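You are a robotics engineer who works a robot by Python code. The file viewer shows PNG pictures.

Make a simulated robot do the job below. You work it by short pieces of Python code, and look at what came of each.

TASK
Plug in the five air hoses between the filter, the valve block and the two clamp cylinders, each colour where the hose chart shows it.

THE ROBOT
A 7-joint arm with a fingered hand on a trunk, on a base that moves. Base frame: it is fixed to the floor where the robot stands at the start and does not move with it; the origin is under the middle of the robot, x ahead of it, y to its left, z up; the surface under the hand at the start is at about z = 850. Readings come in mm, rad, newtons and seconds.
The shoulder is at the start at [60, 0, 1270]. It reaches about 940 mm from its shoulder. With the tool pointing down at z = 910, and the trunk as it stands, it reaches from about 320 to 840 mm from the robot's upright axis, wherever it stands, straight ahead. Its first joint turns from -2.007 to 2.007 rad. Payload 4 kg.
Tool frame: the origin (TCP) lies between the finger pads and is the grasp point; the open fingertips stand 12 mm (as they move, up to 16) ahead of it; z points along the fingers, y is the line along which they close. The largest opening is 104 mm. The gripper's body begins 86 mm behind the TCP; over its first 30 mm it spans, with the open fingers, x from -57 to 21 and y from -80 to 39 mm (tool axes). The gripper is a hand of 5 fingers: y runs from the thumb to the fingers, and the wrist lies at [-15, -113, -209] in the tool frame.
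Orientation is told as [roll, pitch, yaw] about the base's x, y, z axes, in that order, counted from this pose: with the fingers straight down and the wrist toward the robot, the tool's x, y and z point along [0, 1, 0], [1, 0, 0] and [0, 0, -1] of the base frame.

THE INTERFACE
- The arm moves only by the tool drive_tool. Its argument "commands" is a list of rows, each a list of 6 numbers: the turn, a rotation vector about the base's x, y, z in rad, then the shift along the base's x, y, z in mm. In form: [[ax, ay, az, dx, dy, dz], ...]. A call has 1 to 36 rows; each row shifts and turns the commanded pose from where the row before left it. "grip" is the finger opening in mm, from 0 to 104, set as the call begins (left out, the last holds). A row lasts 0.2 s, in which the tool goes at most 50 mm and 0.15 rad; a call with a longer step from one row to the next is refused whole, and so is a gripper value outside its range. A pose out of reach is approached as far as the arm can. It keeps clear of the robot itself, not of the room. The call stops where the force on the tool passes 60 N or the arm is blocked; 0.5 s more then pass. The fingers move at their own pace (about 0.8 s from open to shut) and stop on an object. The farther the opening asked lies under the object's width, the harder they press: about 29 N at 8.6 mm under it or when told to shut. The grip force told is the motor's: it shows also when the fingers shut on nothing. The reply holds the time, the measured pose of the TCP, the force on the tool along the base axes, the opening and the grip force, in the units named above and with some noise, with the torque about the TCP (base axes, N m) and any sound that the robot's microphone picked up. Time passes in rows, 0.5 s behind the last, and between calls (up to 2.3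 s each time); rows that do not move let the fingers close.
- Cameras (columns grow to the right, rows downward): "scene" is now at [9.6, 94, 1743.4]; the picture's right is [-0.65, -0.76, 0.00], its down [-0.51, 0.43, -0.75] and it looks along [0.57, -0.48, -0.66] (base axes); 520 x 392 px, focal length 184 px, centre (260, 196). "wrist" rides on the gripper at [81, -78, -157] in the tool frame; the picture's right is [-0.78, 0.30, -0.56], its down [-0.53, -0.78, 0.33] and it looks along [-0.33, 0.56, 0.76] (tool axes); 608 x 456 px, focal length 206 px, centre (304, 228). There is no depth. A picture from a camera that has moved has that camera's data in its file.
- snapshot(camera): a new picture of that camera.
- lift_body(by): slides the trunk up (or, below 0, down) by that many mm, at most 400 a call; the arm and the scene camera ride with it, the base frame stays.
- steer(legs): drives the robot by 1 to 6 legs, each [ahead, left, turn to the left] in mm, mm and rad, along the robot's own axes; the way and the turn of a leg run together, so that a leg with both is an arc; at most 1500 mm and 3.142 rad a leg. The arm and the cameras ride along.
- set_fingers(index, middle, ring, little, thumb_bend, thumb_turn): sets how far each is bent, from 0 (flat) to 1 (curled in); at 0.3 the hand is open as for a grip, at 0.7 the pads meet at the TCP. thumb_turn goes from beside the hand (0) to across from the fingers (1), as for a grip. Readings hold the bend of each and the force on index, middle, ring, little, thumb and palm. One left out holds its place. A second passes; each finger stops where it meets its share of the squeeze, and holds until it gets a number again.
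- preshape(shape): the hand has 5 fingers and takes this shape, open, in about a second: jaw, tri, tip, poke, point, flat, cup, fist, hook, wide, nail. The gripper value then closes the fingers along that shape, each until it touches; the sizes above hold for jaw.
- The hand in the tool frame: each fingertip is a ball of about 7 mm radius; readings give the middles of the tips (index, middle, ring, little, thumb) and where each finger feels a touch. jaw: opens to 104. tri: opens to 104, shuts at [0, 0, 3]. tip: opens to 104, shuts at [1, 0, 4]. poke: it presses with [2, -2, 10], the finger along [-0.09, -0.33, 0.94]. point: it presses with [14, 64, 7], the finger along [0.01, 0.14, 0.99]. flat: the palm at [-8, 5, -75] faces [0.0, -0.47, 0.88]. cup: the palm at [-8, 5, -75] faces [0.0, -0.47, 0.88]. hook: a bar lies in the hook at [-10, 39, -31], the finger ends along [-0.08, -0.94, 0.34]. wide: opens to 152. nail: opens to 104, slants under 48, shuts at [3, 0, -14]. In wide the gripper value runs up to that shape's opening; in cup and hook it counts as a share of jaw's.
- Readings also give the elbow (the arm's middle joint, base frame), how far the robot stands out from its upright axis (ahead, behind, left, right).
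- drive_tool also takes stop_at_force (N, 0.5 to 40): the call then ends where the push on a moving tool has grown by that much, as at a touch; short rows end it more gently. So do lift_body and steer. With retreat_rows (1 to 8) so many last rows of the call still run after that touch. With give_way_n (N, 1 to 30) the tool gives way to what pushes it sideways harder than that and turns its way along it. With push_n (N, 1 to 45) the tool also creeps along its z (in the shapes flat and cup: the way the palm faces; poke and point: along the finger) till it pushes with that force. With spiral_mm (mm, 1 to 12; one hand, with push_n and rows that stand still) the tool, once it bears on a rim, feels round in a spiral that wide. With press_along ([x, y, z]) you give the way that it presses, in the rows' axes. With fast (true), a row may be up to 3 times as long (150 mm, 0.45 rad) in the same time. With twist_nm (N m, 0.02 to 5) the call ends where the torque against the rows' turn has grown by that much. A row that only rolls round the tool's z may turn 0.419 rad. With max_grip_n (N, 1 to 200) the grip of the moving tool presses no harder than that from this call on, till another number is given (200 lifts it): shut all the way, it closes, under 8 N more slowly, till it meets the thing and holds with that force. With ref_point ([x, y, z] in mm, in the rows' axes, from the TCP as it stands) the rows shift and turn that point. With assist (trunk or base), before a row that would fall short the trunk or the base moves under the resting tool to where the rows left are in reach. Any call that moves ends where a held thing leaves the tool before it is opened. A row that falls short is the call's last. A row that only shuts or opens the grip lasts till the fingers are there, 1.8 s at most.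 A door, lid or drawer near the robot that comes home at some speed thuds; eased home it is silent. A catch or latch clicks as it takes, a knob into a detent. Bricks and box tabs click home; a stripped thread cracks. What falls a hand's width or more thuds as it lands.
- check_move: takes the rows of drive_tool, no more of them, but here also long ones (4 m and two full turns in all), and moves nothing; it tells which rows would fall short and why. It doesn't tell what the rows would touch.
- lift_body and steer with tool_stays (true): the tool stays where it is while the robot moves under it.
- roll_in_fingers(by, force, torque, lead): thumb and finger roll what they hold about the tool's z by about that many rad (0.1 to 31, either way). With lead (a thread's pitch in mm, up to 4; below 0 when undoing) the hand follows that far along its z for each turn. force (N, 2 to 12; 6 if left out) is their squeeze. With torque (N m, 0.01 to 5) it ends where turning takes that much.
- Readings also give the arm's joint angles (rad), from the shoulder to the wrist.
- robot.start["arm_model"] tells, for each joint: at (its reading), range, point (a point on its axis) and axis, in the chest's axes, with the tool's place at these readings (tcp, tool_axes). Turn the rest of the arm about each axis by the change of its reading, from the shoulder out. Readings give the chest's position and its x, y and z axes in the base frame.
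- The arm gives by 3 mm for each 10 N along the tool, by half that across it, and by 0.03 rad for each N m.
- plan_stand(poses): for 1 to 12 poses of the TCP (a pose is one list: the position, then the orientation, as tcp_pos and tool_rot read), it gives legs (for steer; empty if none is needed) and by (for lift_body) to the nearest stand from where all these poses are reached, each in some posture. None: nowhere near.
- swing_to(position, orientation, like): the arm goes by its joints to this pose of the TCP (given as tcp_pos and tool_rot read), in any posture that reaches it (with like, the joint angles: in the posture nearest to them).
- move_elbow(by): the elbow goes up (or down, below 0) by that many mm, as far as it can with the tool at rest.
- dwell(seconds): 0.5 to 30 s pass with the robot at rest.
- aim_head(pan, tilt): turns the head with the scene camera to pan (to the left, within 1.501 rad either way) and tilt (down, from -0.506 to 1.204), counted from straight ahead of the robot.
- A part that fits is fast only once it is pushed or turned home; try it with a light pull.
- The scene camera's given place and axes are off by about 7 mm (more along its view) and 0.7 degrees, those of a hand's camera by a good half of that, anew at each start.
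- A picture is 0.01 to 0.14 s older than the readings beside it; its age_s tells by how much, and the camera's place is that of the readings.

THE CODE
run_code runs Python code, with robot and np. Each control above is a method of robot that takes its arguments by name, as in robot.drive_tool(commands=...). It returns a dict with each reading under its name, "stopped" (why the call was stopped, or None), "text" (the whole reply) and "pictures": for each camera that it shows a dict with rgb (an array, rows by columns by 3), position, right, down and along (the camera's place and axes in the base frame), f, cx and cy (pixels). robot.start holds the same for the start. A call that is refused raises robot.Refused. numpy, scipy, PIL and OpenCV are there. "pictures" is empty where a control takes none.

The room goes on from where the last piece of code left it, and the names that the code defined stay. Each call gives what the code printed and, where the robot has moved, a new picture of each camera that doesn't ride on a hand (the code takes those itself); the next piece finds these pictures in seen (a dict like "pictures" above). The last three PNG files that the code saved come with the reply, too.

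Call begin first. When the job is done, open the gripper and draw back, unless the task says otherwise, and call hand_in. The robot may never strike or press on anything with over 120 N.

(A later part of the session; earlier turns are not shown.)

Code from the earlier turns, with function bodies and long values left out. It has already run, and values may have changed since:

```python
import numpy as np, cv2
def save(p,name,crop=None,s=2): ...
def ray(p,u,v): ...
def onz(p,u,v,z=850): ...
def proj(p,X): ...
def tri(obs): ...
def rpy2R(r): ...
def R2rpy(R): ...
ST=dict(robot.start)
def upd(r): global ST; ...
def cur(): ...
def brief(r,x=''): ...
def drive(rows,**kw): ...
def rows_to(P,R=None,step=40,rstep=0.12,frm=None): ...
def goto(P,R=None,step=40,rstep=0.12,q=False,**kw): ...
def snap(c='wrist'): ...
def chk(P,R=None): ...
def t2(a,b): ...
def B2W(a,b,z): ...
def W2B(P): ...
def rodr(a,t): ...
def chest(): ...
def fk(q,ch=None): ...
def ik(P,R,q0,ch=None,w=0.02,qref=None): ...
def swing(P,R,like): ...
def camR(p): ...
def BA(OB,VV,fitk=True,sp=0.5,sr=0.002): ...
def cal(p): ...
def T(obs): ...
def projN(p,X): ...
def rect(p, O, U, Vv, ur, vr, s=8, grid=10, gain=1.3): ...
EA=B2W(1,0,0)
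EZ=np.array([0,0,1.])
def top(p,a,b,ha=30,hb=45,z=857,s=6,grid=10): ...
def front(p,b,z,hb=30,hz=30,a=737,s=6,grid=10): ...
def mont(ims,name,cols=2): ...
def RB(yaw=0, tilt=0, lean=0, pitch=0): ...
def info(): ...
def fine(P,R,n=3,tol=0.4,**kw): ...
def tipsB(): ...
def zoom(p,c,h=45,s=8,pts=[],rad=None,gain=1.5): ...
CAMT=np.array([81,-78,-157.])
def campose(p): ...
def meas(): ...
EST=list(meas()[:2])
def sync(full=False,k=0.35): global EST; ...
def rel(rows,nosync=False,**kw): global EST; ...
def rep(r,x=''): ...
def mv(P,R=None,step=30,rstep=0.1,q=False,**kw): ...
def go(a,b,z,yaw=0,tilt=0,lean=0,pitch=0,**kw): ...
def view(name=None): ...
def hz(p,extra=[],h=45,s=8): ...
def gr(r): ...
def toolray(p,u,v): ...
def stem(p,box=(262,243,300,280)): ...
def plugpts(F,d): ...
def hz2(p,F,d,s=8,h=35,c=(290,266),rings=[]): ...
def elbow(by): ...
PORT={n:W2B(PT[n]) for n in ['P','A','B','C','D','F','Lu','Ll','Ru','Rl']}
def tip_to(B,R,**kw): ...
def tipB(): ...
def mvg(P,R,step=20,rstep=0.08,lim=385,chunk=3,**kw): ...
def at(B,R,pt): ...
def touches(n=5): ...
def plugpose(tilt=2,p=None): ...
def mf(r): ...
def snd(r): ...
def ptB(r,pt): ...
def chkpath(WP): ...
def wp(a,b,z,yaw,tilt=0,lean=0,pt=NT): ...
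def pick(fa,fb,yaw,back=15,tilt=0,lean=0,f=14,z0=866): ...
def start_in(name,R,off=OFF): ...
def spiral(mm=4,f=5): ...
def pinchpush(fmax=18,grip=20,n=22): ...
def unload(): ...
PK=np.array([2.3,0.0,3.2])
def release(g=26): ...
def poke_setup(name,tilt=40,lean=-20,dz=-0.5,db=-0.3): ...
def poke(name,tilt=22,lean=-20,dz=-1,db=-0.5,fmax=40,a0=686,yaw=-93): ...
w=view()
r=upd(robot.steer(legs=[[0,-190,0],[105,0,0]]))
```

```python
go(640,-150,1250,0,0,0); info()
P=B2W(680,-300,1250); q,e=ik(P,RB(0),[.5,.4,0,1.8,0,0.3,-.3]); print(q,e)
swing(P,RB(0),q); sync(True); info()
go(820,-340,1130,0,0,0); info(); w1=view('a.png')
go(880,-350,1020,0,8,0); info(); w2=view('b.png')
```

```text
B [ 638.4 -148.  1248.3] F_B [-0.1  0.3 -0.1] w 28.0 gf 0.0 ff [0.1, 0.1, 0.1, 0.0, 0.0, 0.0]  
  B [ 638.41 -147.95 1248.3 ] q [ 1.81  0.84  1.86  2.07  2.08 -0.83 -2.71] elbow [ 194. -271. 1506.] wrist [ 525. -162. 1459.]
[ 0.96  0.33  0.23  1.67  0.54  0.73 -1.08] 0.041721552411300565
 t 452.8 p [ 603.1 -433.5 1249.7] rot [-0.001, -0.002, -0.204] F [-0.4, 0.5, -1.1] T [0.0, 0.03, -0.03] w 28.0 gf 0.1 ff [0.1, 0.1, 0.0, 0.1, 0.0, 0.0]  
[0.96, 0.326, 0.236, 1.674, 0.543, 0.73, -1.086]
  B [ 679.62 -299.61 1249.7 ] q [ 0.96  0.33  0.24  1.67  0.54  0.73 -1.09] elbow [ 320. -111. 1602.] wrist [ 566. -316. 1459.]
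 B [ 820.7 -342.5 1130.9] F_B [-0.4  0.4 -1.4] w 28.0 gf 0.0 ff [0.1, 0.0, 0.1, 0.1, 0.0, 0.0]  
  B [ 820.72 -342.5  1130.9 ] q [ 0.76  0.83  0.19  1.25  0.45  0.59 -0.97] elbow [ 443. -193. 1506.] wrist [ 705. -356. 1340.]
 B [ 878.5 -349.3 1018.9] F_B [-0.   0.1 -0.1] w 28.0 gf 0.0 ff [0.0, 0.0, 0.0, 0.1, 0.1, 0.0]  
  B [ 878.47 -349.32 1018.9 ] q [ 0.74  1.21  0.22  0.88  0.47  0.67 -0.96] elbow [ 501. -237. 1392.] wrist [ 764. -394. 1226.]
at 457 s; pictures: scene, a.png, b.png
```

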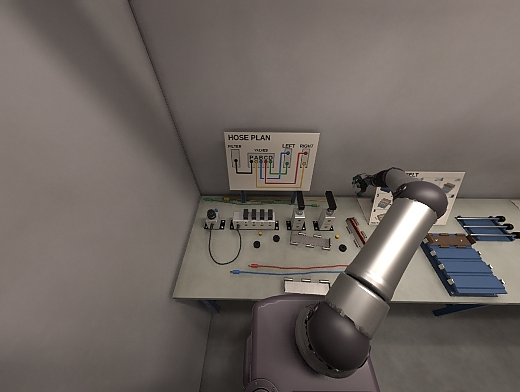

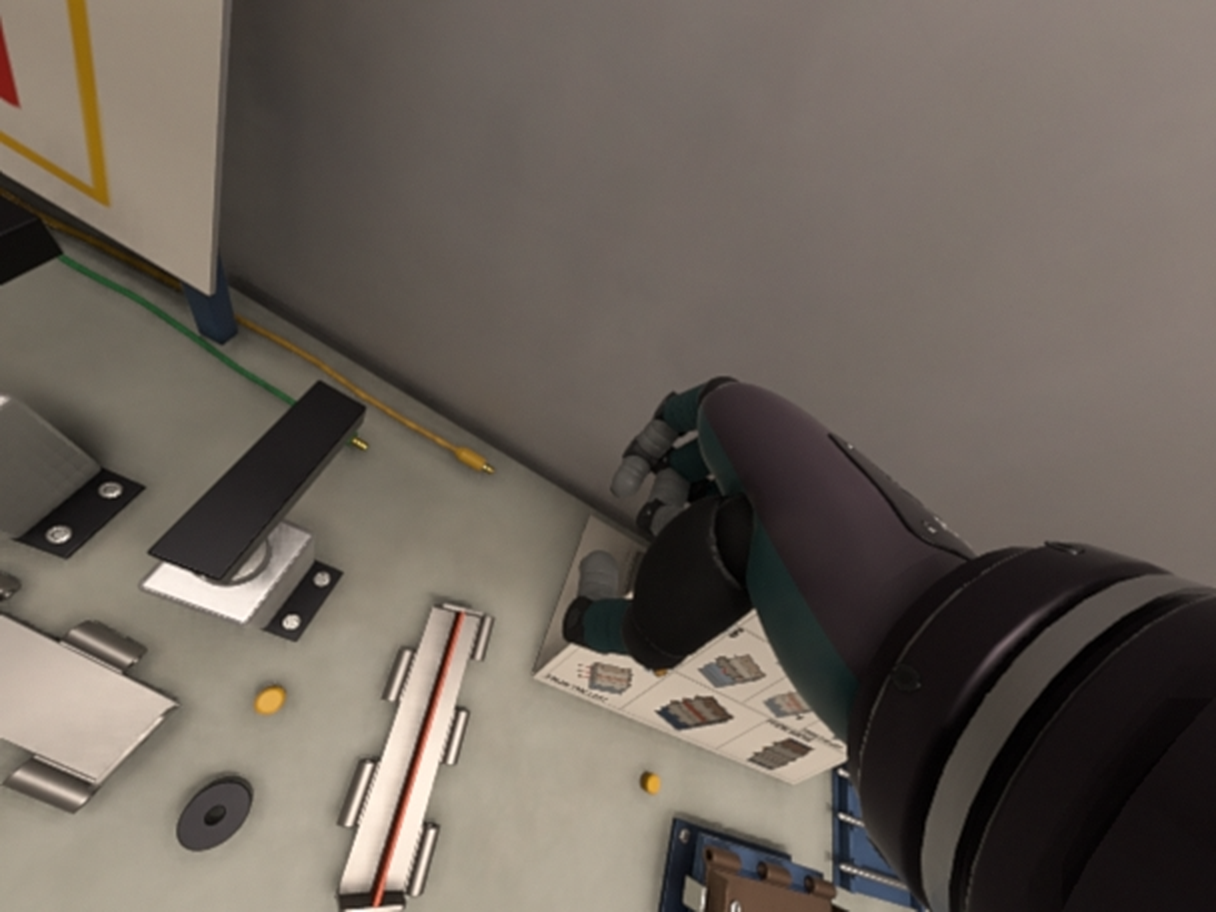

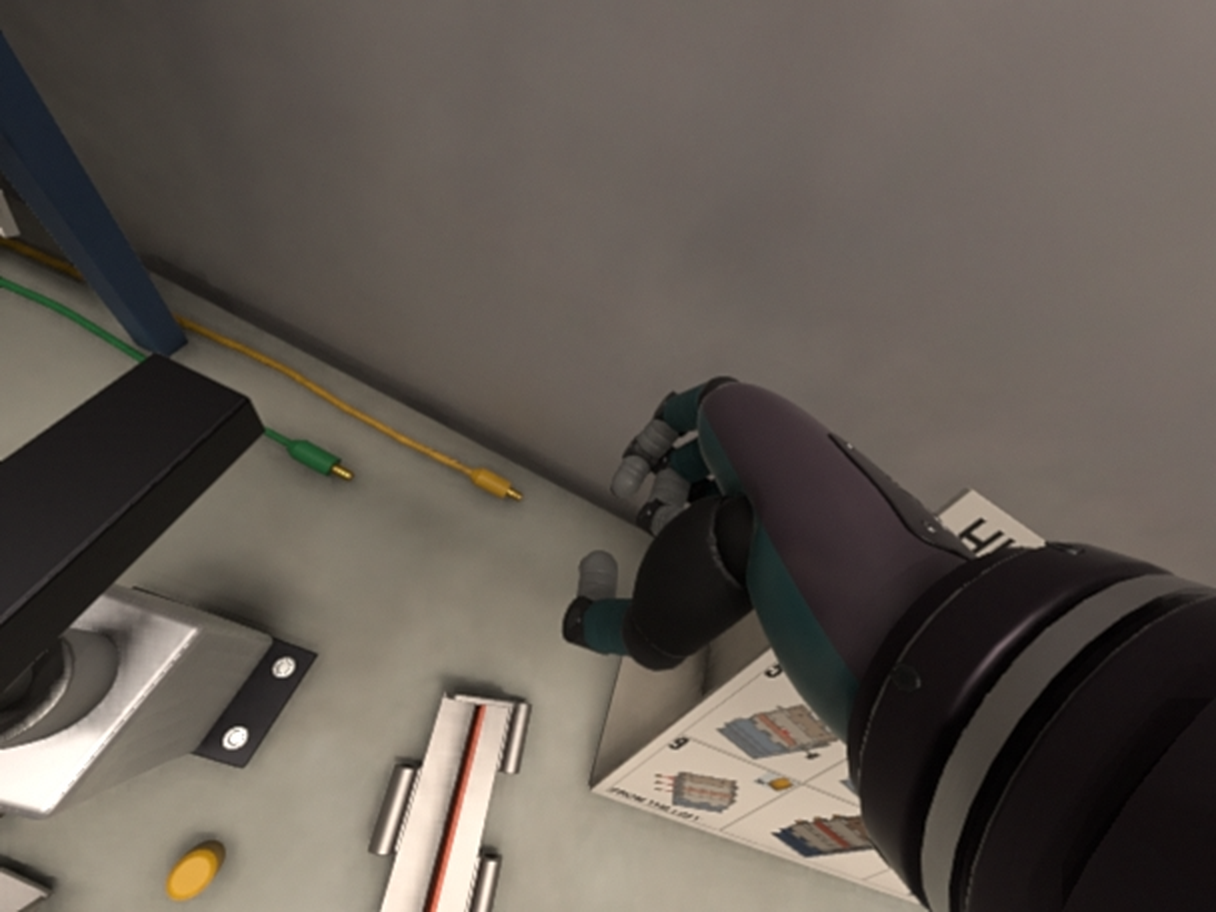

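```python
top(w2,900,-280,130,220,z=850.7,s=2.8,grid=20).save('a.png')
top(w2,945,-300,35,45,z=858.7,s=10,grid=5).save('b.png')
print('arm rear',T([(w1,(320,381)),(w2,(153,354))]),T([(w1,(366,407)),(w2,(246,396))]))
print('belt BL',T([(w1,(535,677)),(w2,(590,791))]))
print('edge',[W2B(onz(cal(w2),u/2,v/2,850.7)) for u,v in [(150,272),(400,403),(600,507)]],[W2B(onz(cal(w1),u/2,v/2,850.7)) for u,v in [(233,287),(450,420),(590,508)]])
```

```text
arm rear (array([ 852.95, -193.47, 1044.28]), np.float64(0.1)) (array([ 853.68, -218.72, 1044.17]), np.float64(0.3))
belt BL (array([ 776.28, -456.53,  865.73]), np.float64(0.9))
edge [array([976.58, -11.72, 850.7 ]), array([ 977.32, -201.99,  850.7 ]), array([ 978.84, -398.53,  850.7 ])] [array([978.51, -33.67, 850.7 ]), array([ 978.89, -257.9 ,  850.7 ]), array([ 976.52, -457.03,  850.7 ])]
at 457 s; pictures: a.png, b.png
```

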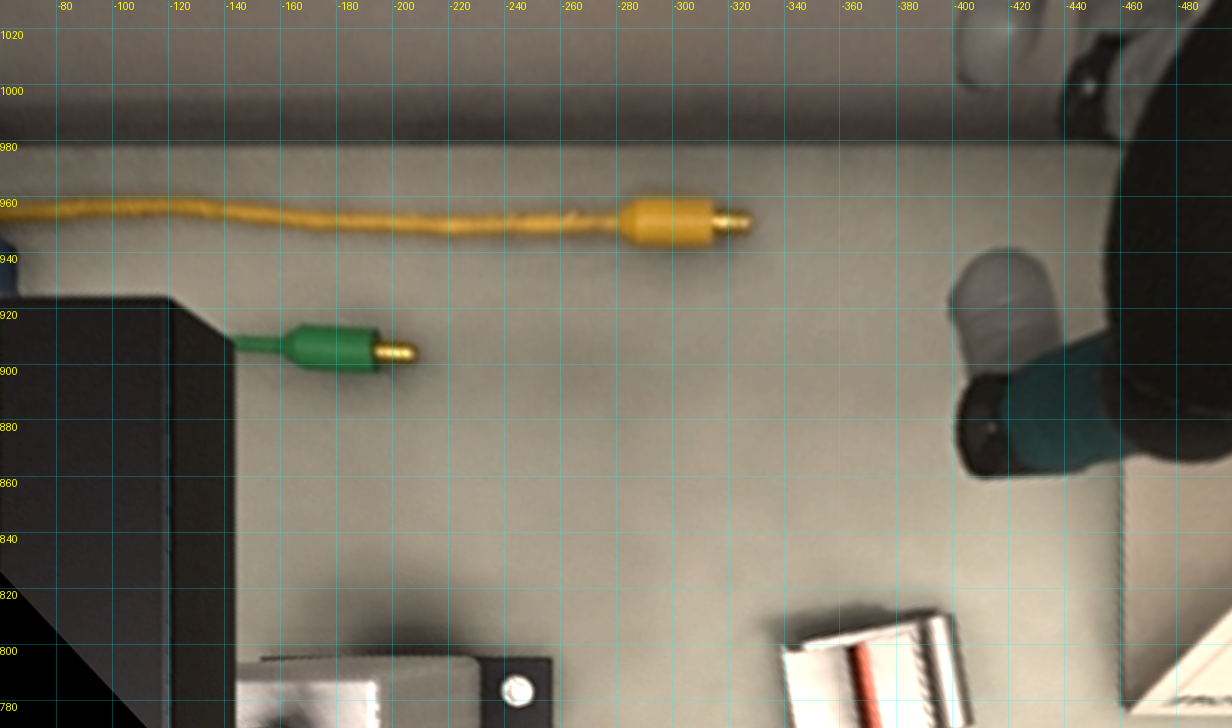

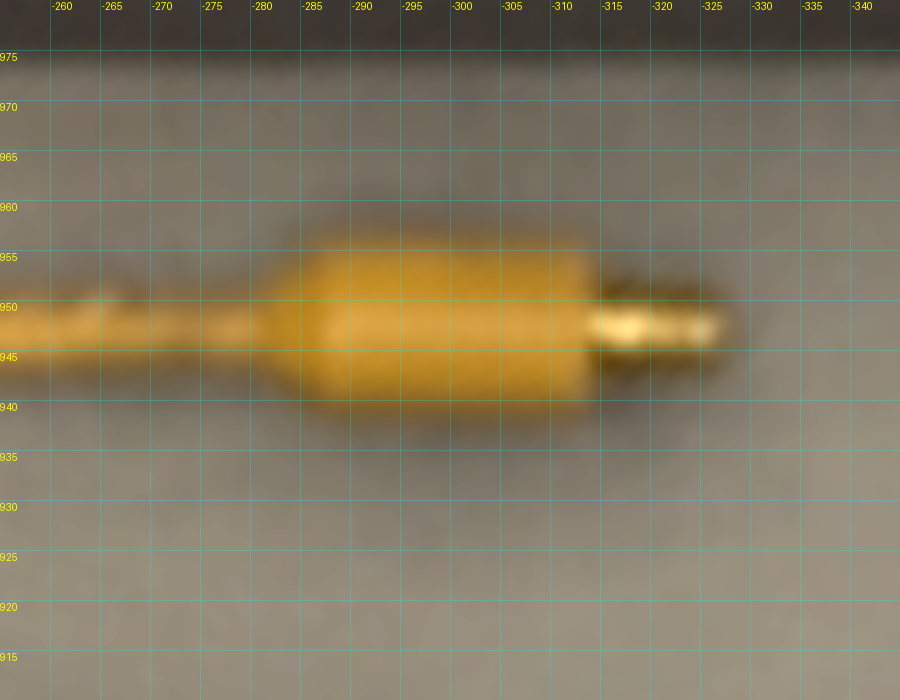

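```python
r=upd(robot.preshape(shape='point')); r=rel([[0]*6]*3,grip=0,max_grip_n=200); print(r['fingertips'])
PP=np.array(r['fingertips'][0])
R=RB(0,17,6)
mv(at((940,-305,960),R,PP),R,step=15); info()
mv(at((962,-297,895),R,PP),R,step=8,stop_at_force=3); info(); print(tipsB())
w=view('b.png'); top(w,945,-300,35,45,z=858.7,s=10,grid=5).save('a.png')
```

```text
[[13.7, 62.1, 0.6], [-9.5, -6.6, -57.0], [-24.8, -8.6, -62.9], [-37.1, -10.5, -66.7], [16.8, 31.1, -27.3]]
 B [ 880.1 -319.3  949.9] F_B [ 0.4  0.2 -0.1] w 0.0 gf 0.0 ff [0.0, 0.0, 0.0, 0.0, 0.1, 0.0]  
  B [ 880.11 -319.34  949.9 ] q [ 0.84  1.38  0.42  0.9   0.56  0.59 -1.16] elbow [ 487. -271. 1341.] wrist [ 746. -391. 1133.]
 B [ 901.2 -309.7  884.5] F_B [-0.   0.2  0.2] w 0.0 gf 0.1 ff [0.0, 0.0, 0.0, 0.0, 0.0, 0.1]  
  B [ 901.17 -309.68  884.5 ] q [ 0.77  1.57  0.41  0.69  0.55  0.6  -1.16] elbow [ 509. -260. 1270.] wrist [ 766. -383. 1068.]
[[ 962.69 -296.76  894.13]
 [ 889.23 -335.17  935.4 ]
 [ 887.02 -351.51  936.42]
 [ 885.04 -364.37  936.31]
 [ 929.04 -301.65  918.47]]
at 465 s; pictures: scene, b.png, a.png
```

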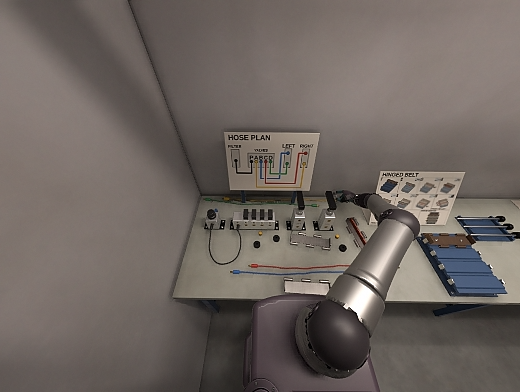

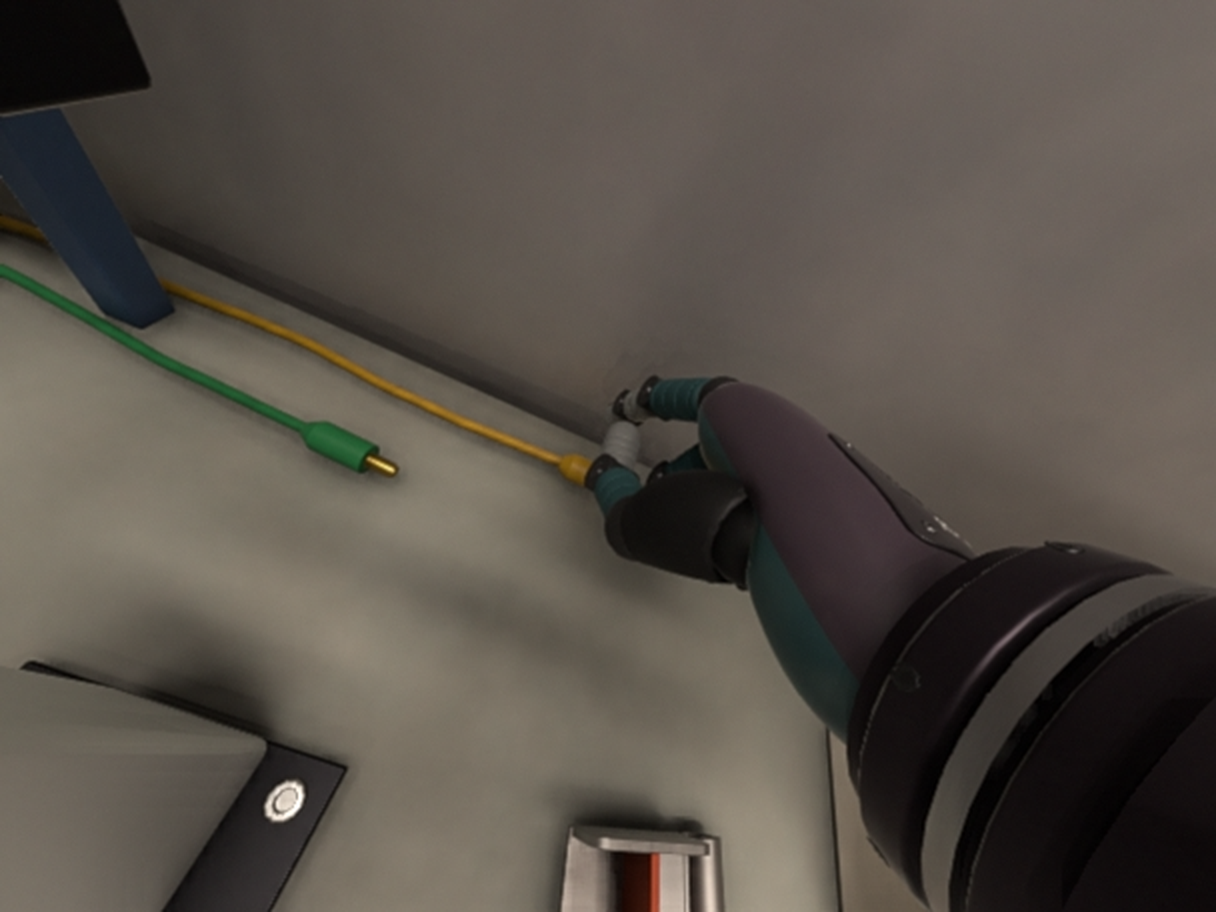

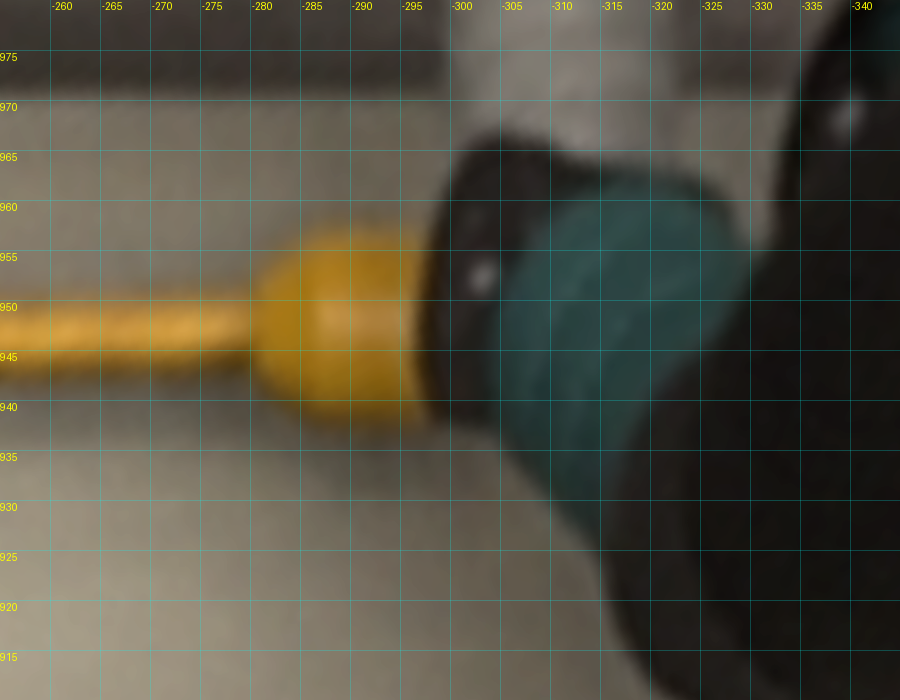

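```python
mv(at((968,-295,880),R,PP),R,step=4,stop_at_force=3)
r=mv(at((968,-295,861),R,PP),R,step=3,stop_at_force=3); print(tipsB()[[0,4]])
if not r['stopped']:
    r=mv(at((935,-295,861),R,PP),R,step=3,stop_at_force=4); view('a.png')
    r=mv(at((916,-295,861),R,PP),R,step=3,stop_at_force=4)
    mv(at((925,-300,900),R,PP),R,step=8)
    mv(at((950,-330,960),R,PP),R,step=12)
    w=view('b.png'); top(w,915,-290,50,70,z=858.7,s=7,grid=10).save('c.png')
```

```text
B [ 906.2 -308.7  870.4] F_B [0.  0.9 0.2] w 0.0 gf 0.1 ff [0.0, 0.1, 0.1, 0.1, 0.0, 0.0]  
 B [ 907.9 -309.8  852.6] F_B [-0.  -0.4 -0.9] w 0.0 gf 0.0 ff [0.0, 0.0, 0.0, 0.0, 0.1, 0.0]  
[[ 969.33 -296.58  862.69]
 [ 935.56 -301.83  886.79]]
 B [ 873.1 -309.1  852. ] F_B [-0.1 -1.1 -0.3] w 0.0 gf 0.1 ff [0.2, 0.1, 0.0, 0.1, 0.0, 0.0]  
 B [ 854.9 -309.6  851.9] F_B [ 0.4 -0.8  0. ] w 0.0 gf 0.1 ff [0.0, 0.1, 0.1, 0.0, 0.0, 0.1]  
 B [ 863.7 -312.8  890.8] F_B [-0.1  0.7  0.2] w 0.0 gf 0.0 ff [0.1, 0.0, 0.0, 0.1, 0.0, 0.1]  
 B [ 889. -344.  949.] F_B [ 0.1 -0.8 -0.6] w 0.0 gf 0.0 ff [0.1, 0.0, 0.0, 0.0, 0.0, 0.0]
at 478 s; pictures: scene, a.png, b.png, c.png
```

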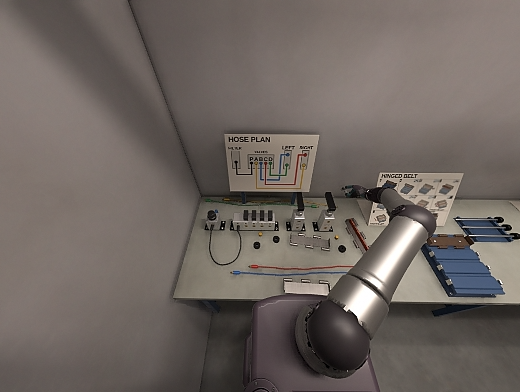

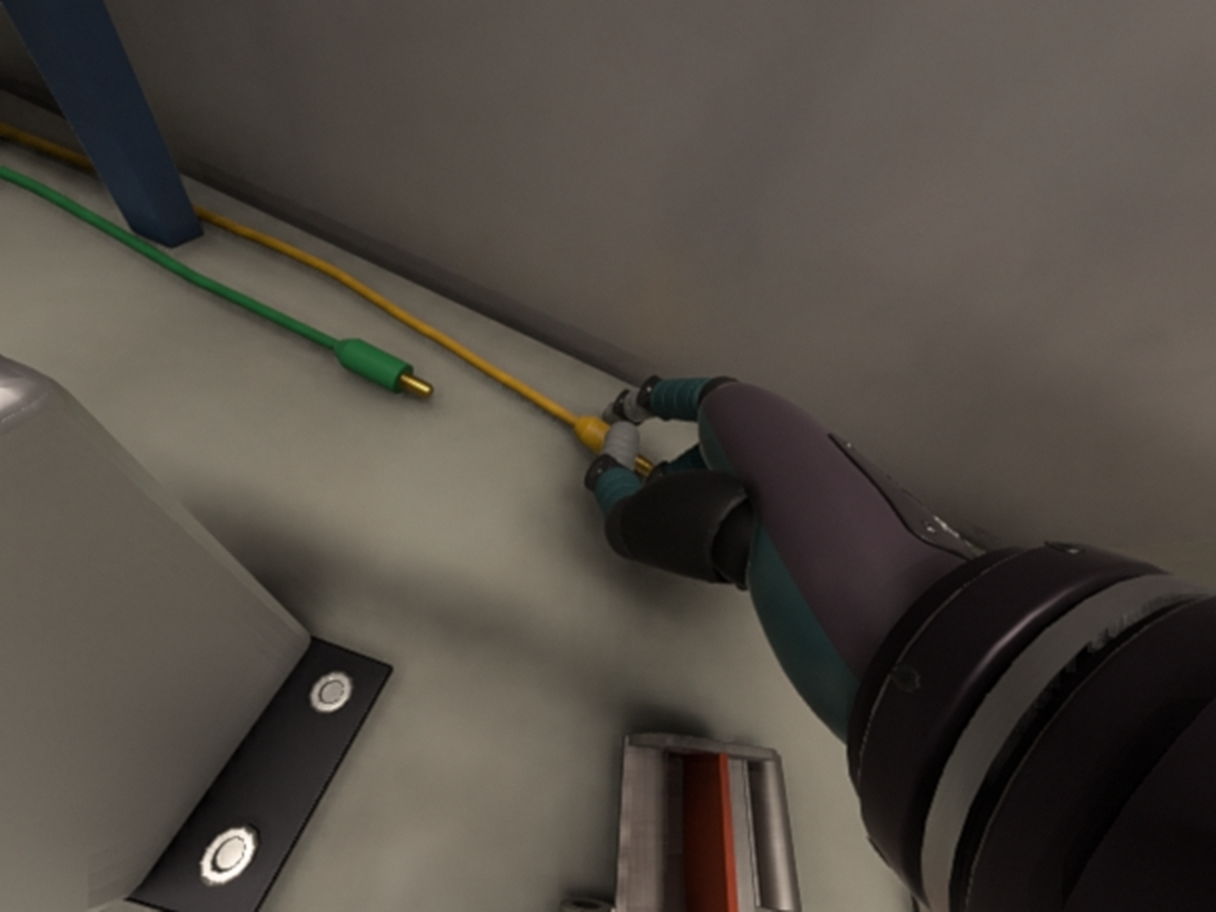

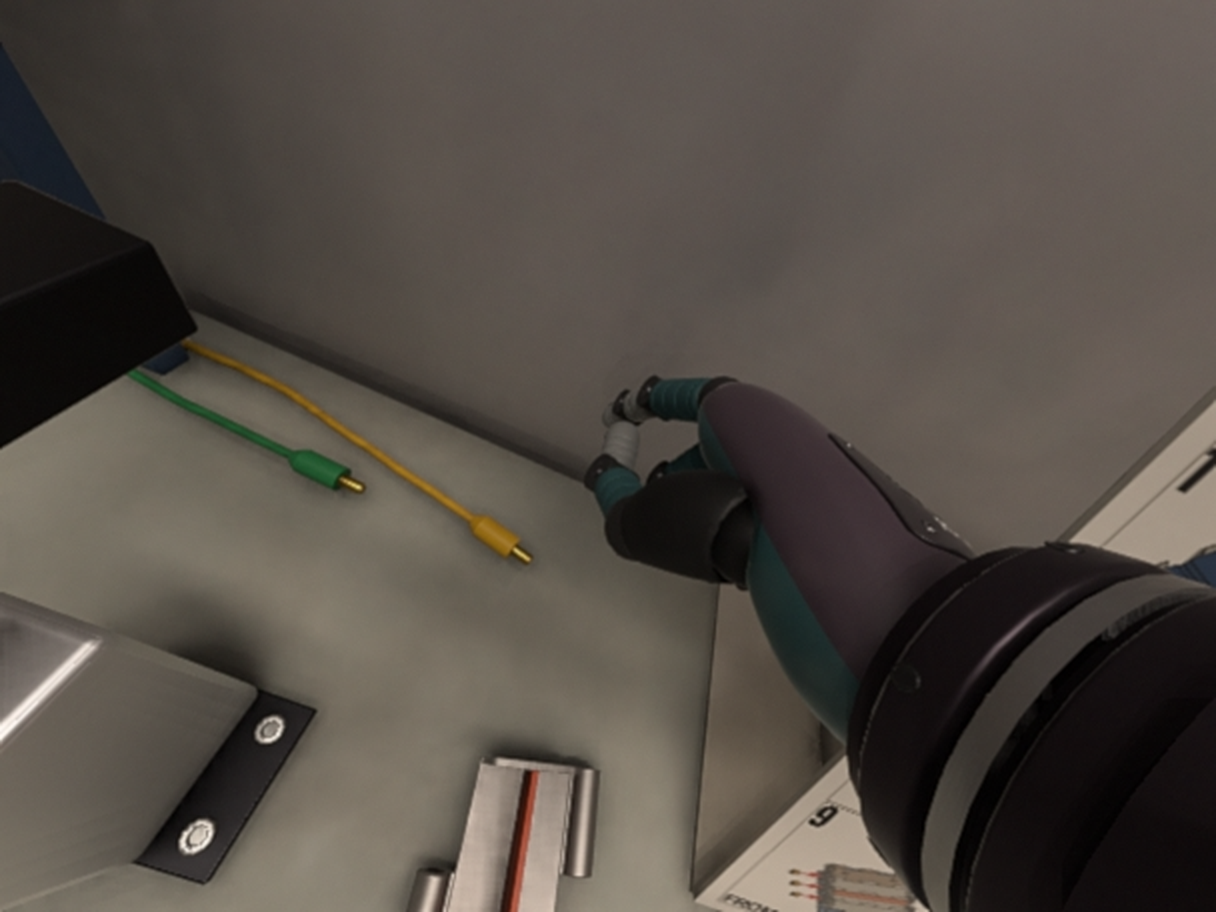

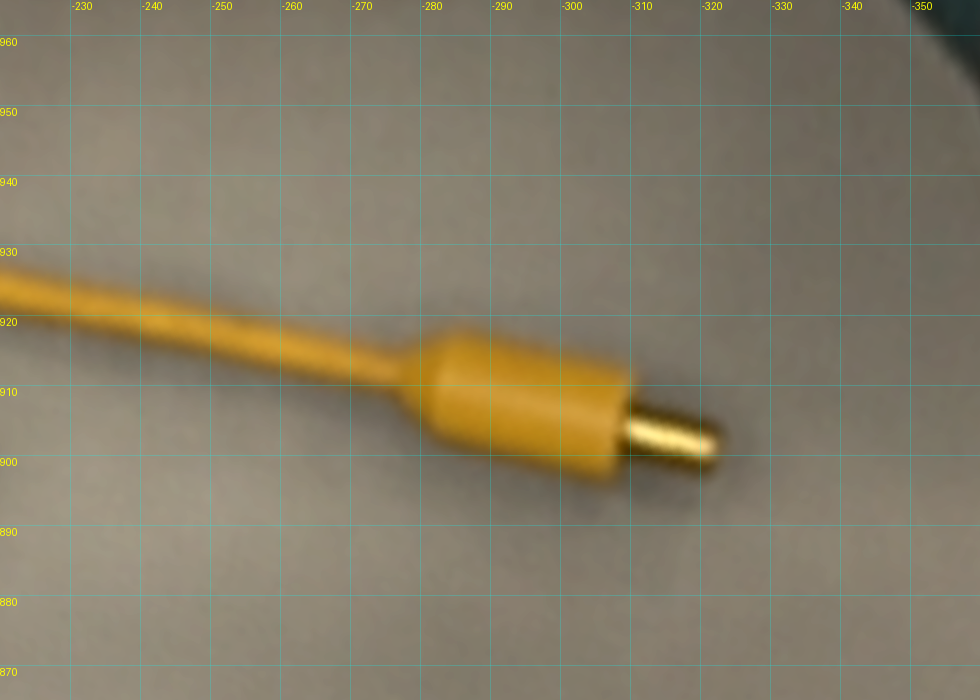

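```python
go(885,-335,945,2,18,0,step=10)
r=upd(robot.preshape(shape='nail')); rel([[0]*6]*2,grip=30)
mv(*wp(907,-297,890,2,18),step=6,stop_at_force=3); info(); print(W2B(EST[0]+EST[1]@CAMT))
w=view('b.png'); top(w,907,-295,35,45,z=858.7,s=10,grid=5).save('a.png')
```

```text
B [ 884.4 -335.6  943. ] F_B [-0.  -0.9 -0.1] w 0.0 gf 0.1 ff [0.0, 0.0, 0.0, 0.0, 0.0, 0.0]  
 B [ 907.7 -294.7  875.8] F_B [0.2 0.  0.5] w 30.4 gf 0.1 ff [0.0, 0.0, 0.0, 0.0, 0.1, 0.0]  
  B [ 907.72 -294.7   875.8 ] q [ 0.67  1.66  0.31  0.47  0.5   0.76 -0.99] elbow [ 532. -234. 1254.] wrist [ 796. -380. 1070.]
[ 828.57 -269.58 1049.9 ]
at 486 s; pictures: scene, b.png, a.png
```

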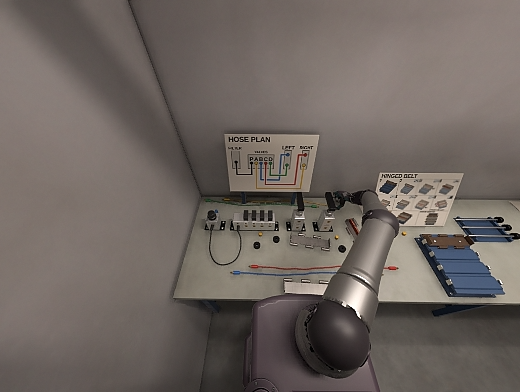

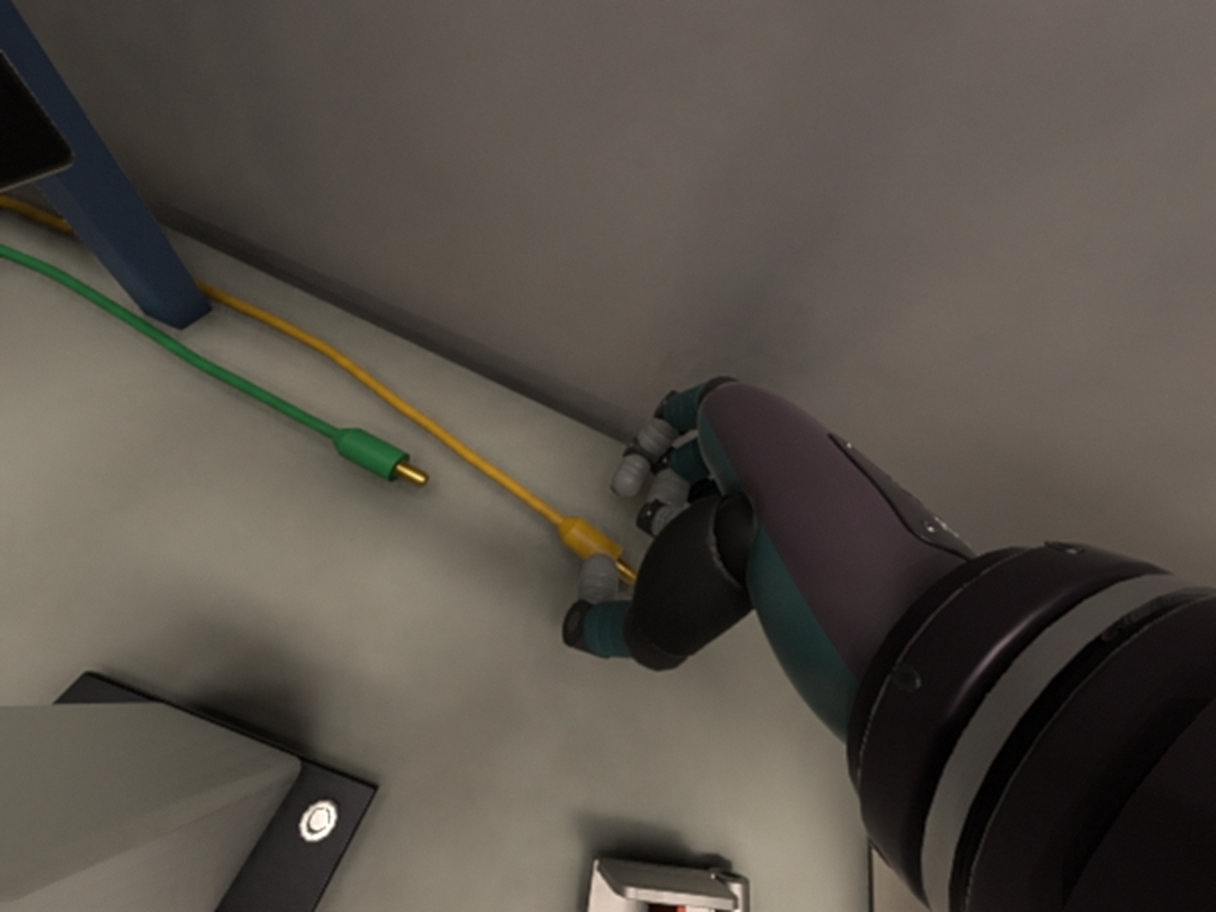

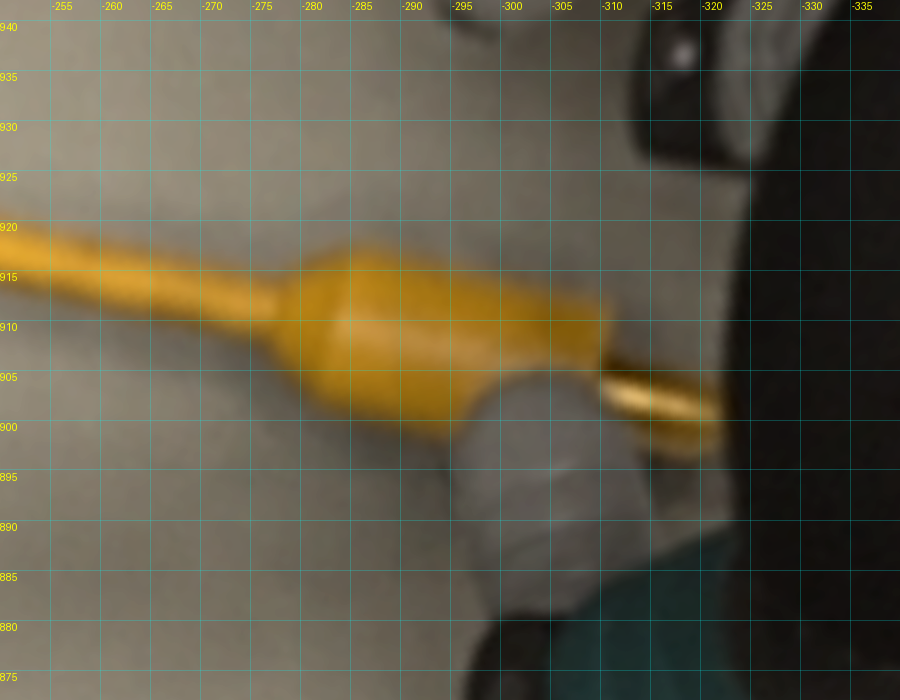

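```python
pick(906.5,-295,-1,back=0,tilt=18); info()
```

```text
B [ 906.5 -294.8  851.3] F_B [ 0.7  0.1 -0.8] w 30.4 gf 0.1 ff [0.1, 0.1, 0.0, 0.0, 0.0, 0.0]  
 B [ 907.5 -295.3  843.7] F_B [0.4 0.3 1. ] w 30.0 gf 0.0 ff [0.1, 0.4, 0.1, 0.0, 1.1, 0.1] STOP: stopped in row 12: the force on the tool changed by as much as was asked; the commanded pose now lies on the row's line, as far along as the tool got 
[[ 929.54 -297.78  857.22]
 [ 885.14 -297.26  858.46]]
494.4 w 11.5 gf 5.1 ff [7.4, 0.1, 6.7] tips [[4.5, 11.3, -13.8], [-8.6, -4.0, -56.9], [3.2, -14.5, -14.2]] touch [[3.3, 8.3, -12.9], None, None, None, [1.8, -8.9, -14.4]]
495.9 w 10.6 gf 4.8 ff [5.5, 0.0, 5.4] tips [[4.0, 12.3, -13.6], [-8.6, -4.0, -56.9], [3.2, -14.5, -14.2]] touch [[3.8, 6.8, -14.1], None, None, None, [2.0, -9.6, -14.7]]
496.8 w 9.3 gf 13.8 ff [13.6, 0.0, 13.6] tips [[2.9, 10.8, -13.8], [-8.5, -2.0, -58.5], [2.5, -13.8, -15.0]] touch [[3.4, 6.7, -13.8], None, None, None, [2.1, -9.0, -15.1]]
stem (array([287.84, 253.53]), np.float64(577.5625))
  B [ 905.94 -294.98  853.  ] q [ 0.66  1.7   0.31  0.46  0.5   0.71 -0.97] elbow [ 530. -231. 1237.] wrist [ 791. -374. 1048.]
at 497 s; pictures: scene, a.png
```

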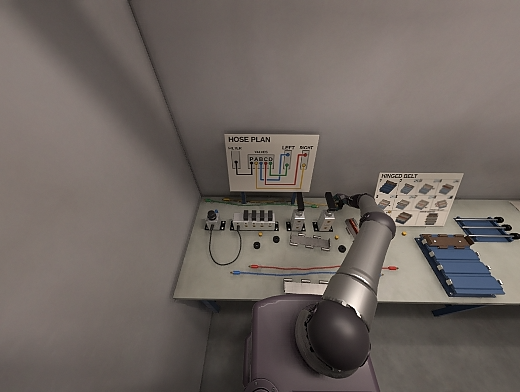

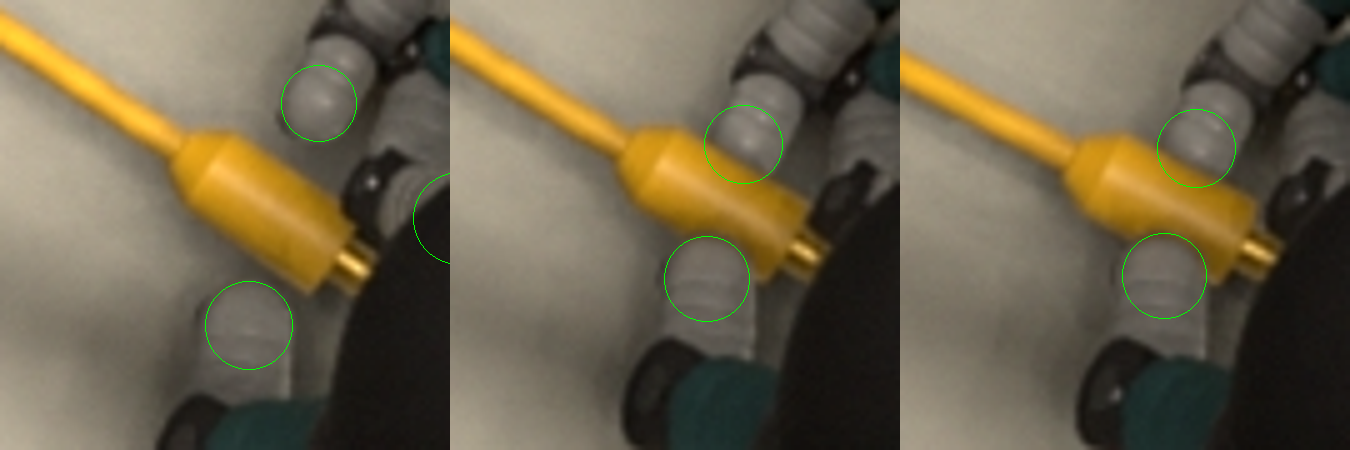

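```python
def slow(W,f=4,step=10):
    r=mv(*W,step=step,stop_at_force=f)
    if r['stopped']: raise RuntimeError('force stop')
    return r
chkpath([wp(905,-315,1000,0,18),wp(900,-335,1150,0,15,10),wp(890,-350,1300,0,10,25),wp(870,-345,1450,0,5,38),wp(840,-335,1600,0,0,48)])
slow(wp(905,-315,1000,0,18)); gr(ST)
slow(wp(900,-335,1150,0,15,10)); gr(ST); view('a.png')
slow(wp(890,-350,1300,0,10,25)); gr(ST); view('b.png'); info()
S=snap('scene'); save(S,'c.png',(180,90,420,290),5)
```

```text
9 every row is in reach
 B [ 906.8 -313.7  987.2] F_B [ 0.3 -0.4  0.1] w 9.2 gf 13.8 ff [13.7, 0.0, 0.1, 0.0, 13.6, 0.0]  
503.0 w 9.2 gf 13.8 ff [13.7, 0.0, 13.6] tips [[3.2, 11.6, -13.0], [-8.5, -2.0, -58.5], [2.5, -13.8, -15.0]] touch [[4.3, 6.6, -13.4], None, None, None, [1.9, -9.5, -15.1]]
 B [ 903.8 -334.4 1137. ] F_B [-0.7 -0.   0.4] w 9.4 gf 6.7 ff [7.7, 0.0, 0.0, 0.0, 7.6, 0.1]  
510.0 w 9.4 gf 6.7 ff [7.7, 0.0, 7.6] tips [[3.2, 11.6, -13.0], [-8.8, -2.3, -59.4], [2.8, -15.3, -14.3]] touch [[3.9, 8.2, -13.5], None, None, None, [2.4, -9.7, -14.1]]
 B [ 897.3 -349.1 1286.8] F_B [-0.4  0.1 -1.2] w 9.5 gf 6.1 ff [8.0, 0.0, 0.1, 0.0, 8.3, 0.1]  
517.2 w 9.5 gf 6.1 ff [8.0, 0.0, 8.3] tips [[3.2, 11.6, -13.0], [-8.8, -2.3, -59.4], [1.9, -15.3, -15.1]] touch [[3.5, 7.3, -13.5], None, None, None, [2.2, -9.3, -14.9]]
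  B [ 897.24 -349.14 1286.9 ] q [ 0.99  0.88  0.58  1.03  0.64  0.65 -1.13] elbow [ 402. -243. 1503.] wrist [ 707. -402. 1423.]
at 518 s; pictures: scene, a.png, b.png, c.png
```

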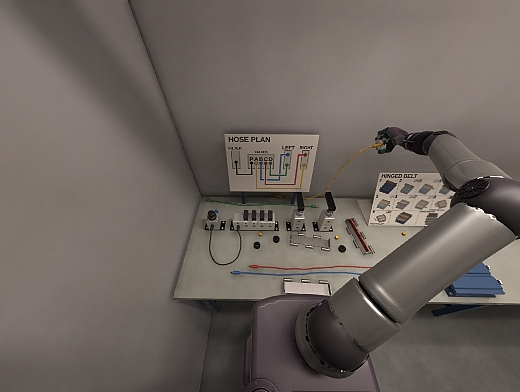

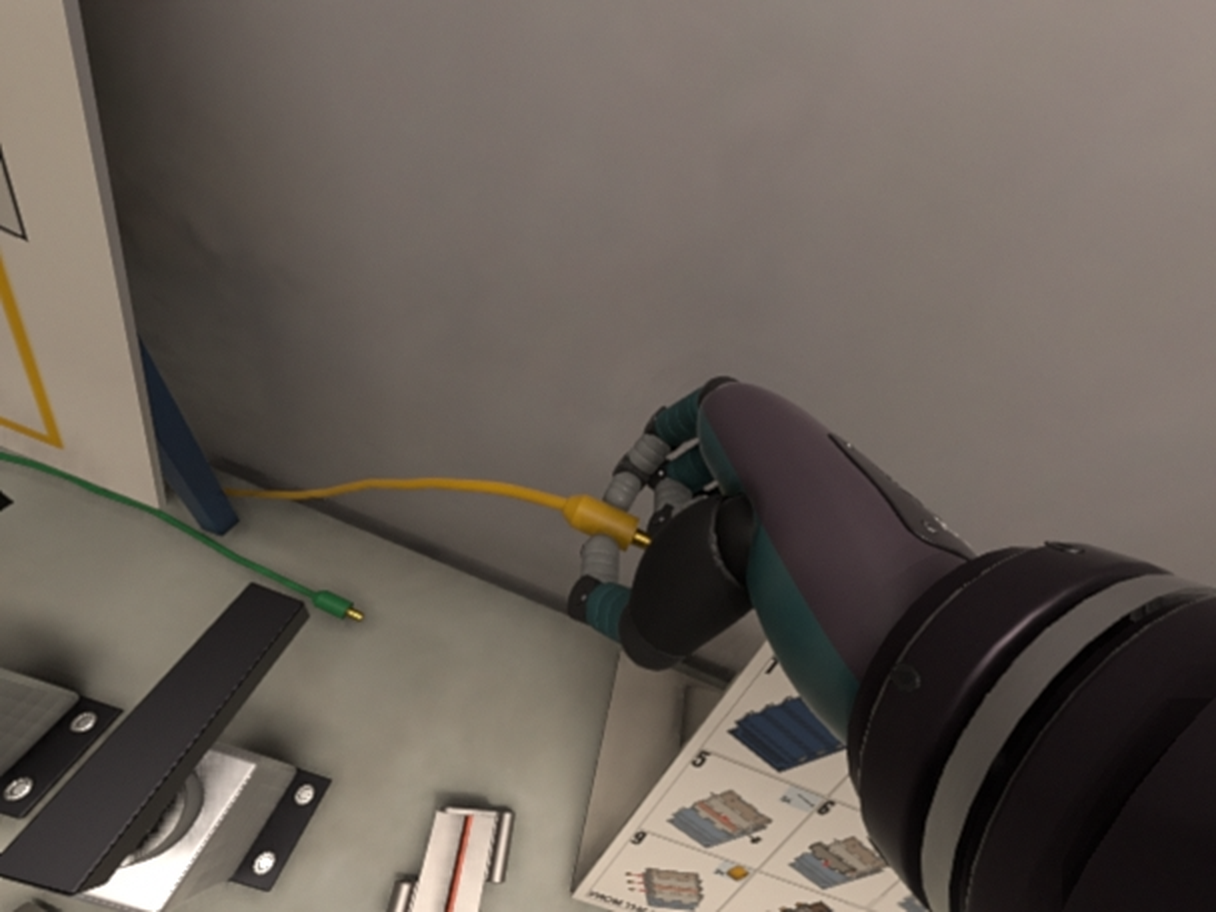

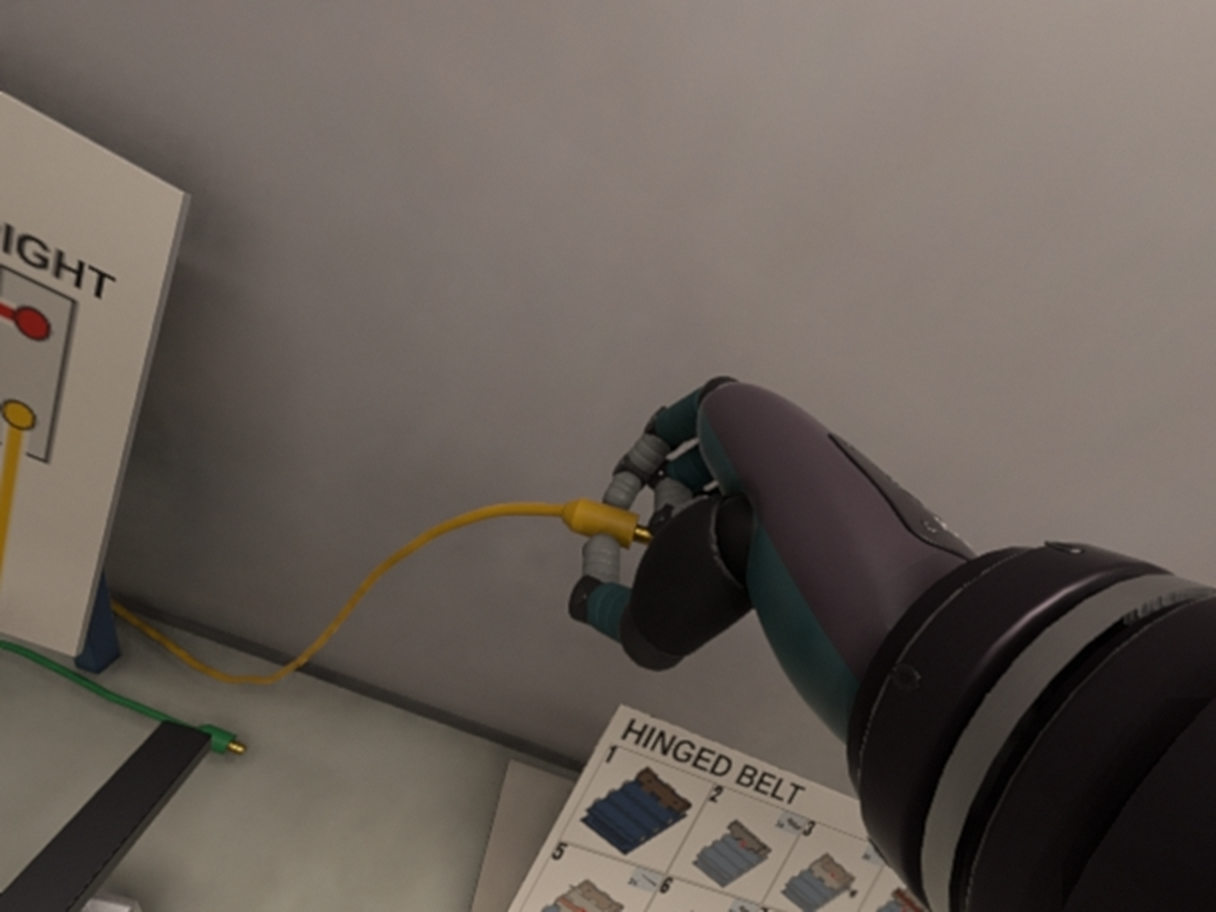

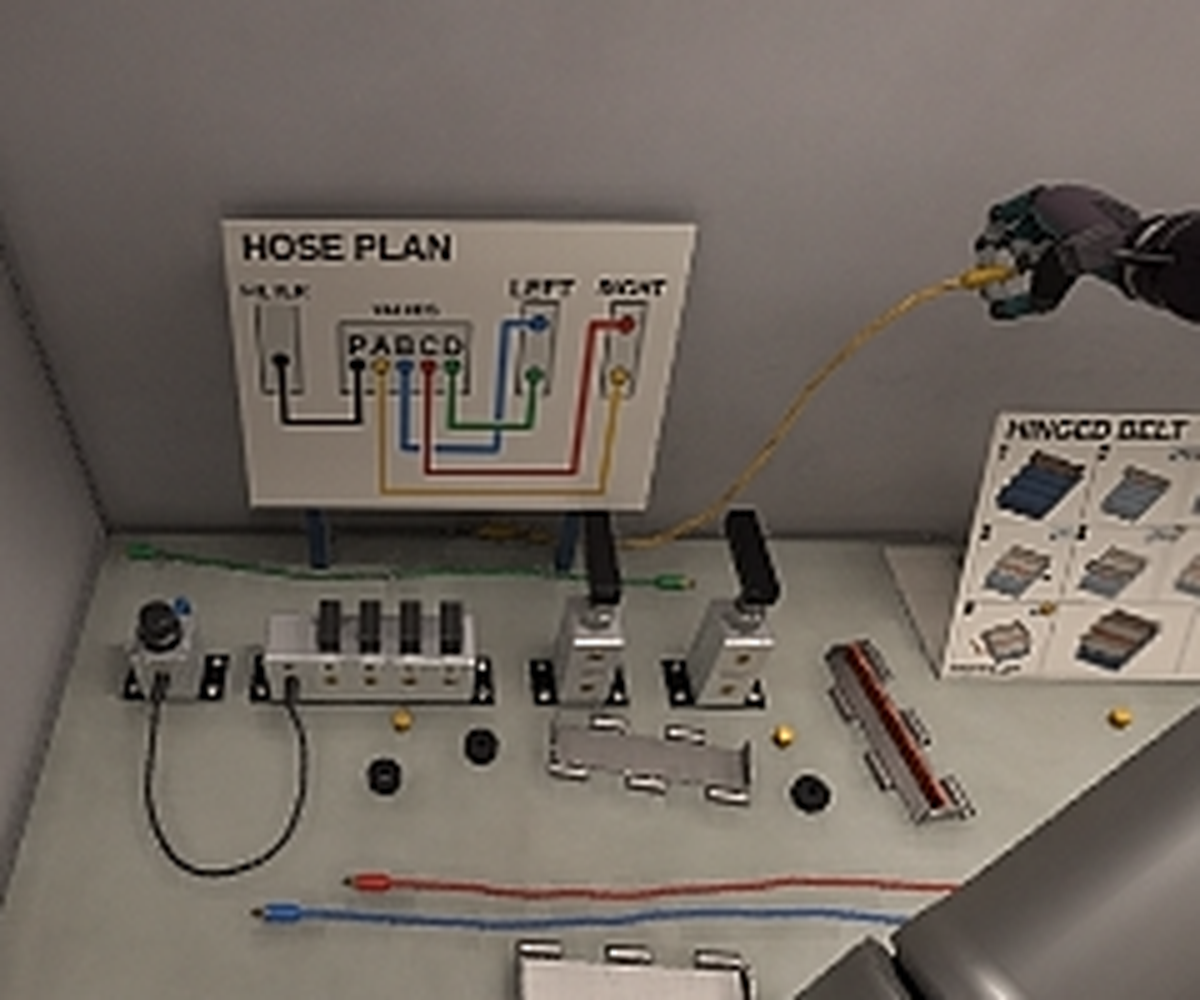

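```python
r=rel([[0]*6]*2,grip=0,max_grip_n=13); gr(r)
slow(wp(885,-360,1420,0,5,35)); gr(ST); view('a.png')
slow(wp(880,-350,1500,0,0,42)); gr(ST); view('b.png'); info()
S=snap('scene'); save(S,'c.png',(200,40,460,290),4)
```

```text
518.4 w 9.4 gf 5.9 ff [7.4, 0.1, 7.7] tips [[3.2, 11.6, -13.0], [-8.8, -2.3, -59.4], [3.0, -15.3, -15.5]] touch [[3.4, 7.4, -13.5], None, None, None, [3.0, -9.5, -14.6]]
 B [ 895.7 -362.7 1406.6] F_B [-0.6  0.2 -0.5] w 9.3 gf 5.6 ff [6.9, 0.1, 0.0, 0.1, 7.3, 0.0]  
523.9 w 9.3 gf 5.6 ff [6.9, 0.1, 7.3] tips [[3.2, 11.6, -13.0], [-8.8, -2.3, -59.4], [1.7, -15.1, -16.1]] touch [[2.9, 6.8, -12.8], None, None, None, [1.6, -8.3, -14.4]]
 B [ 889.7 -353.7 1488.5] F_B [ 0.7 -0.1  0.2] w 9.0 gf 8.8 ff [9.1, 0.4, 0.1, 0.0, 9.3, 0.0]  
528.8 w 9.0 gf 8.8 ff [9.1, 0.4, 9.3] tips [[4.0, 11.2, -13.3], [-8.8, -2.3, -59.4], [3.6, -15.0, -15.1]] touch [[3.5, 7.5, -13.7], [-11.3, 2.4, -31.7], None, None, [4.0, -8.4, -14.5]]
  B [ 889.81 -353.67 1488.7 ] q [ 1.07  0.64  0.68  1.03  0.76  0.54 -1.19] elbow [ 357. -200. 1565.] wrist [ 665. -368. 1570.]
at 530 s; pictures: scene, a.png, b.png, c.png
```

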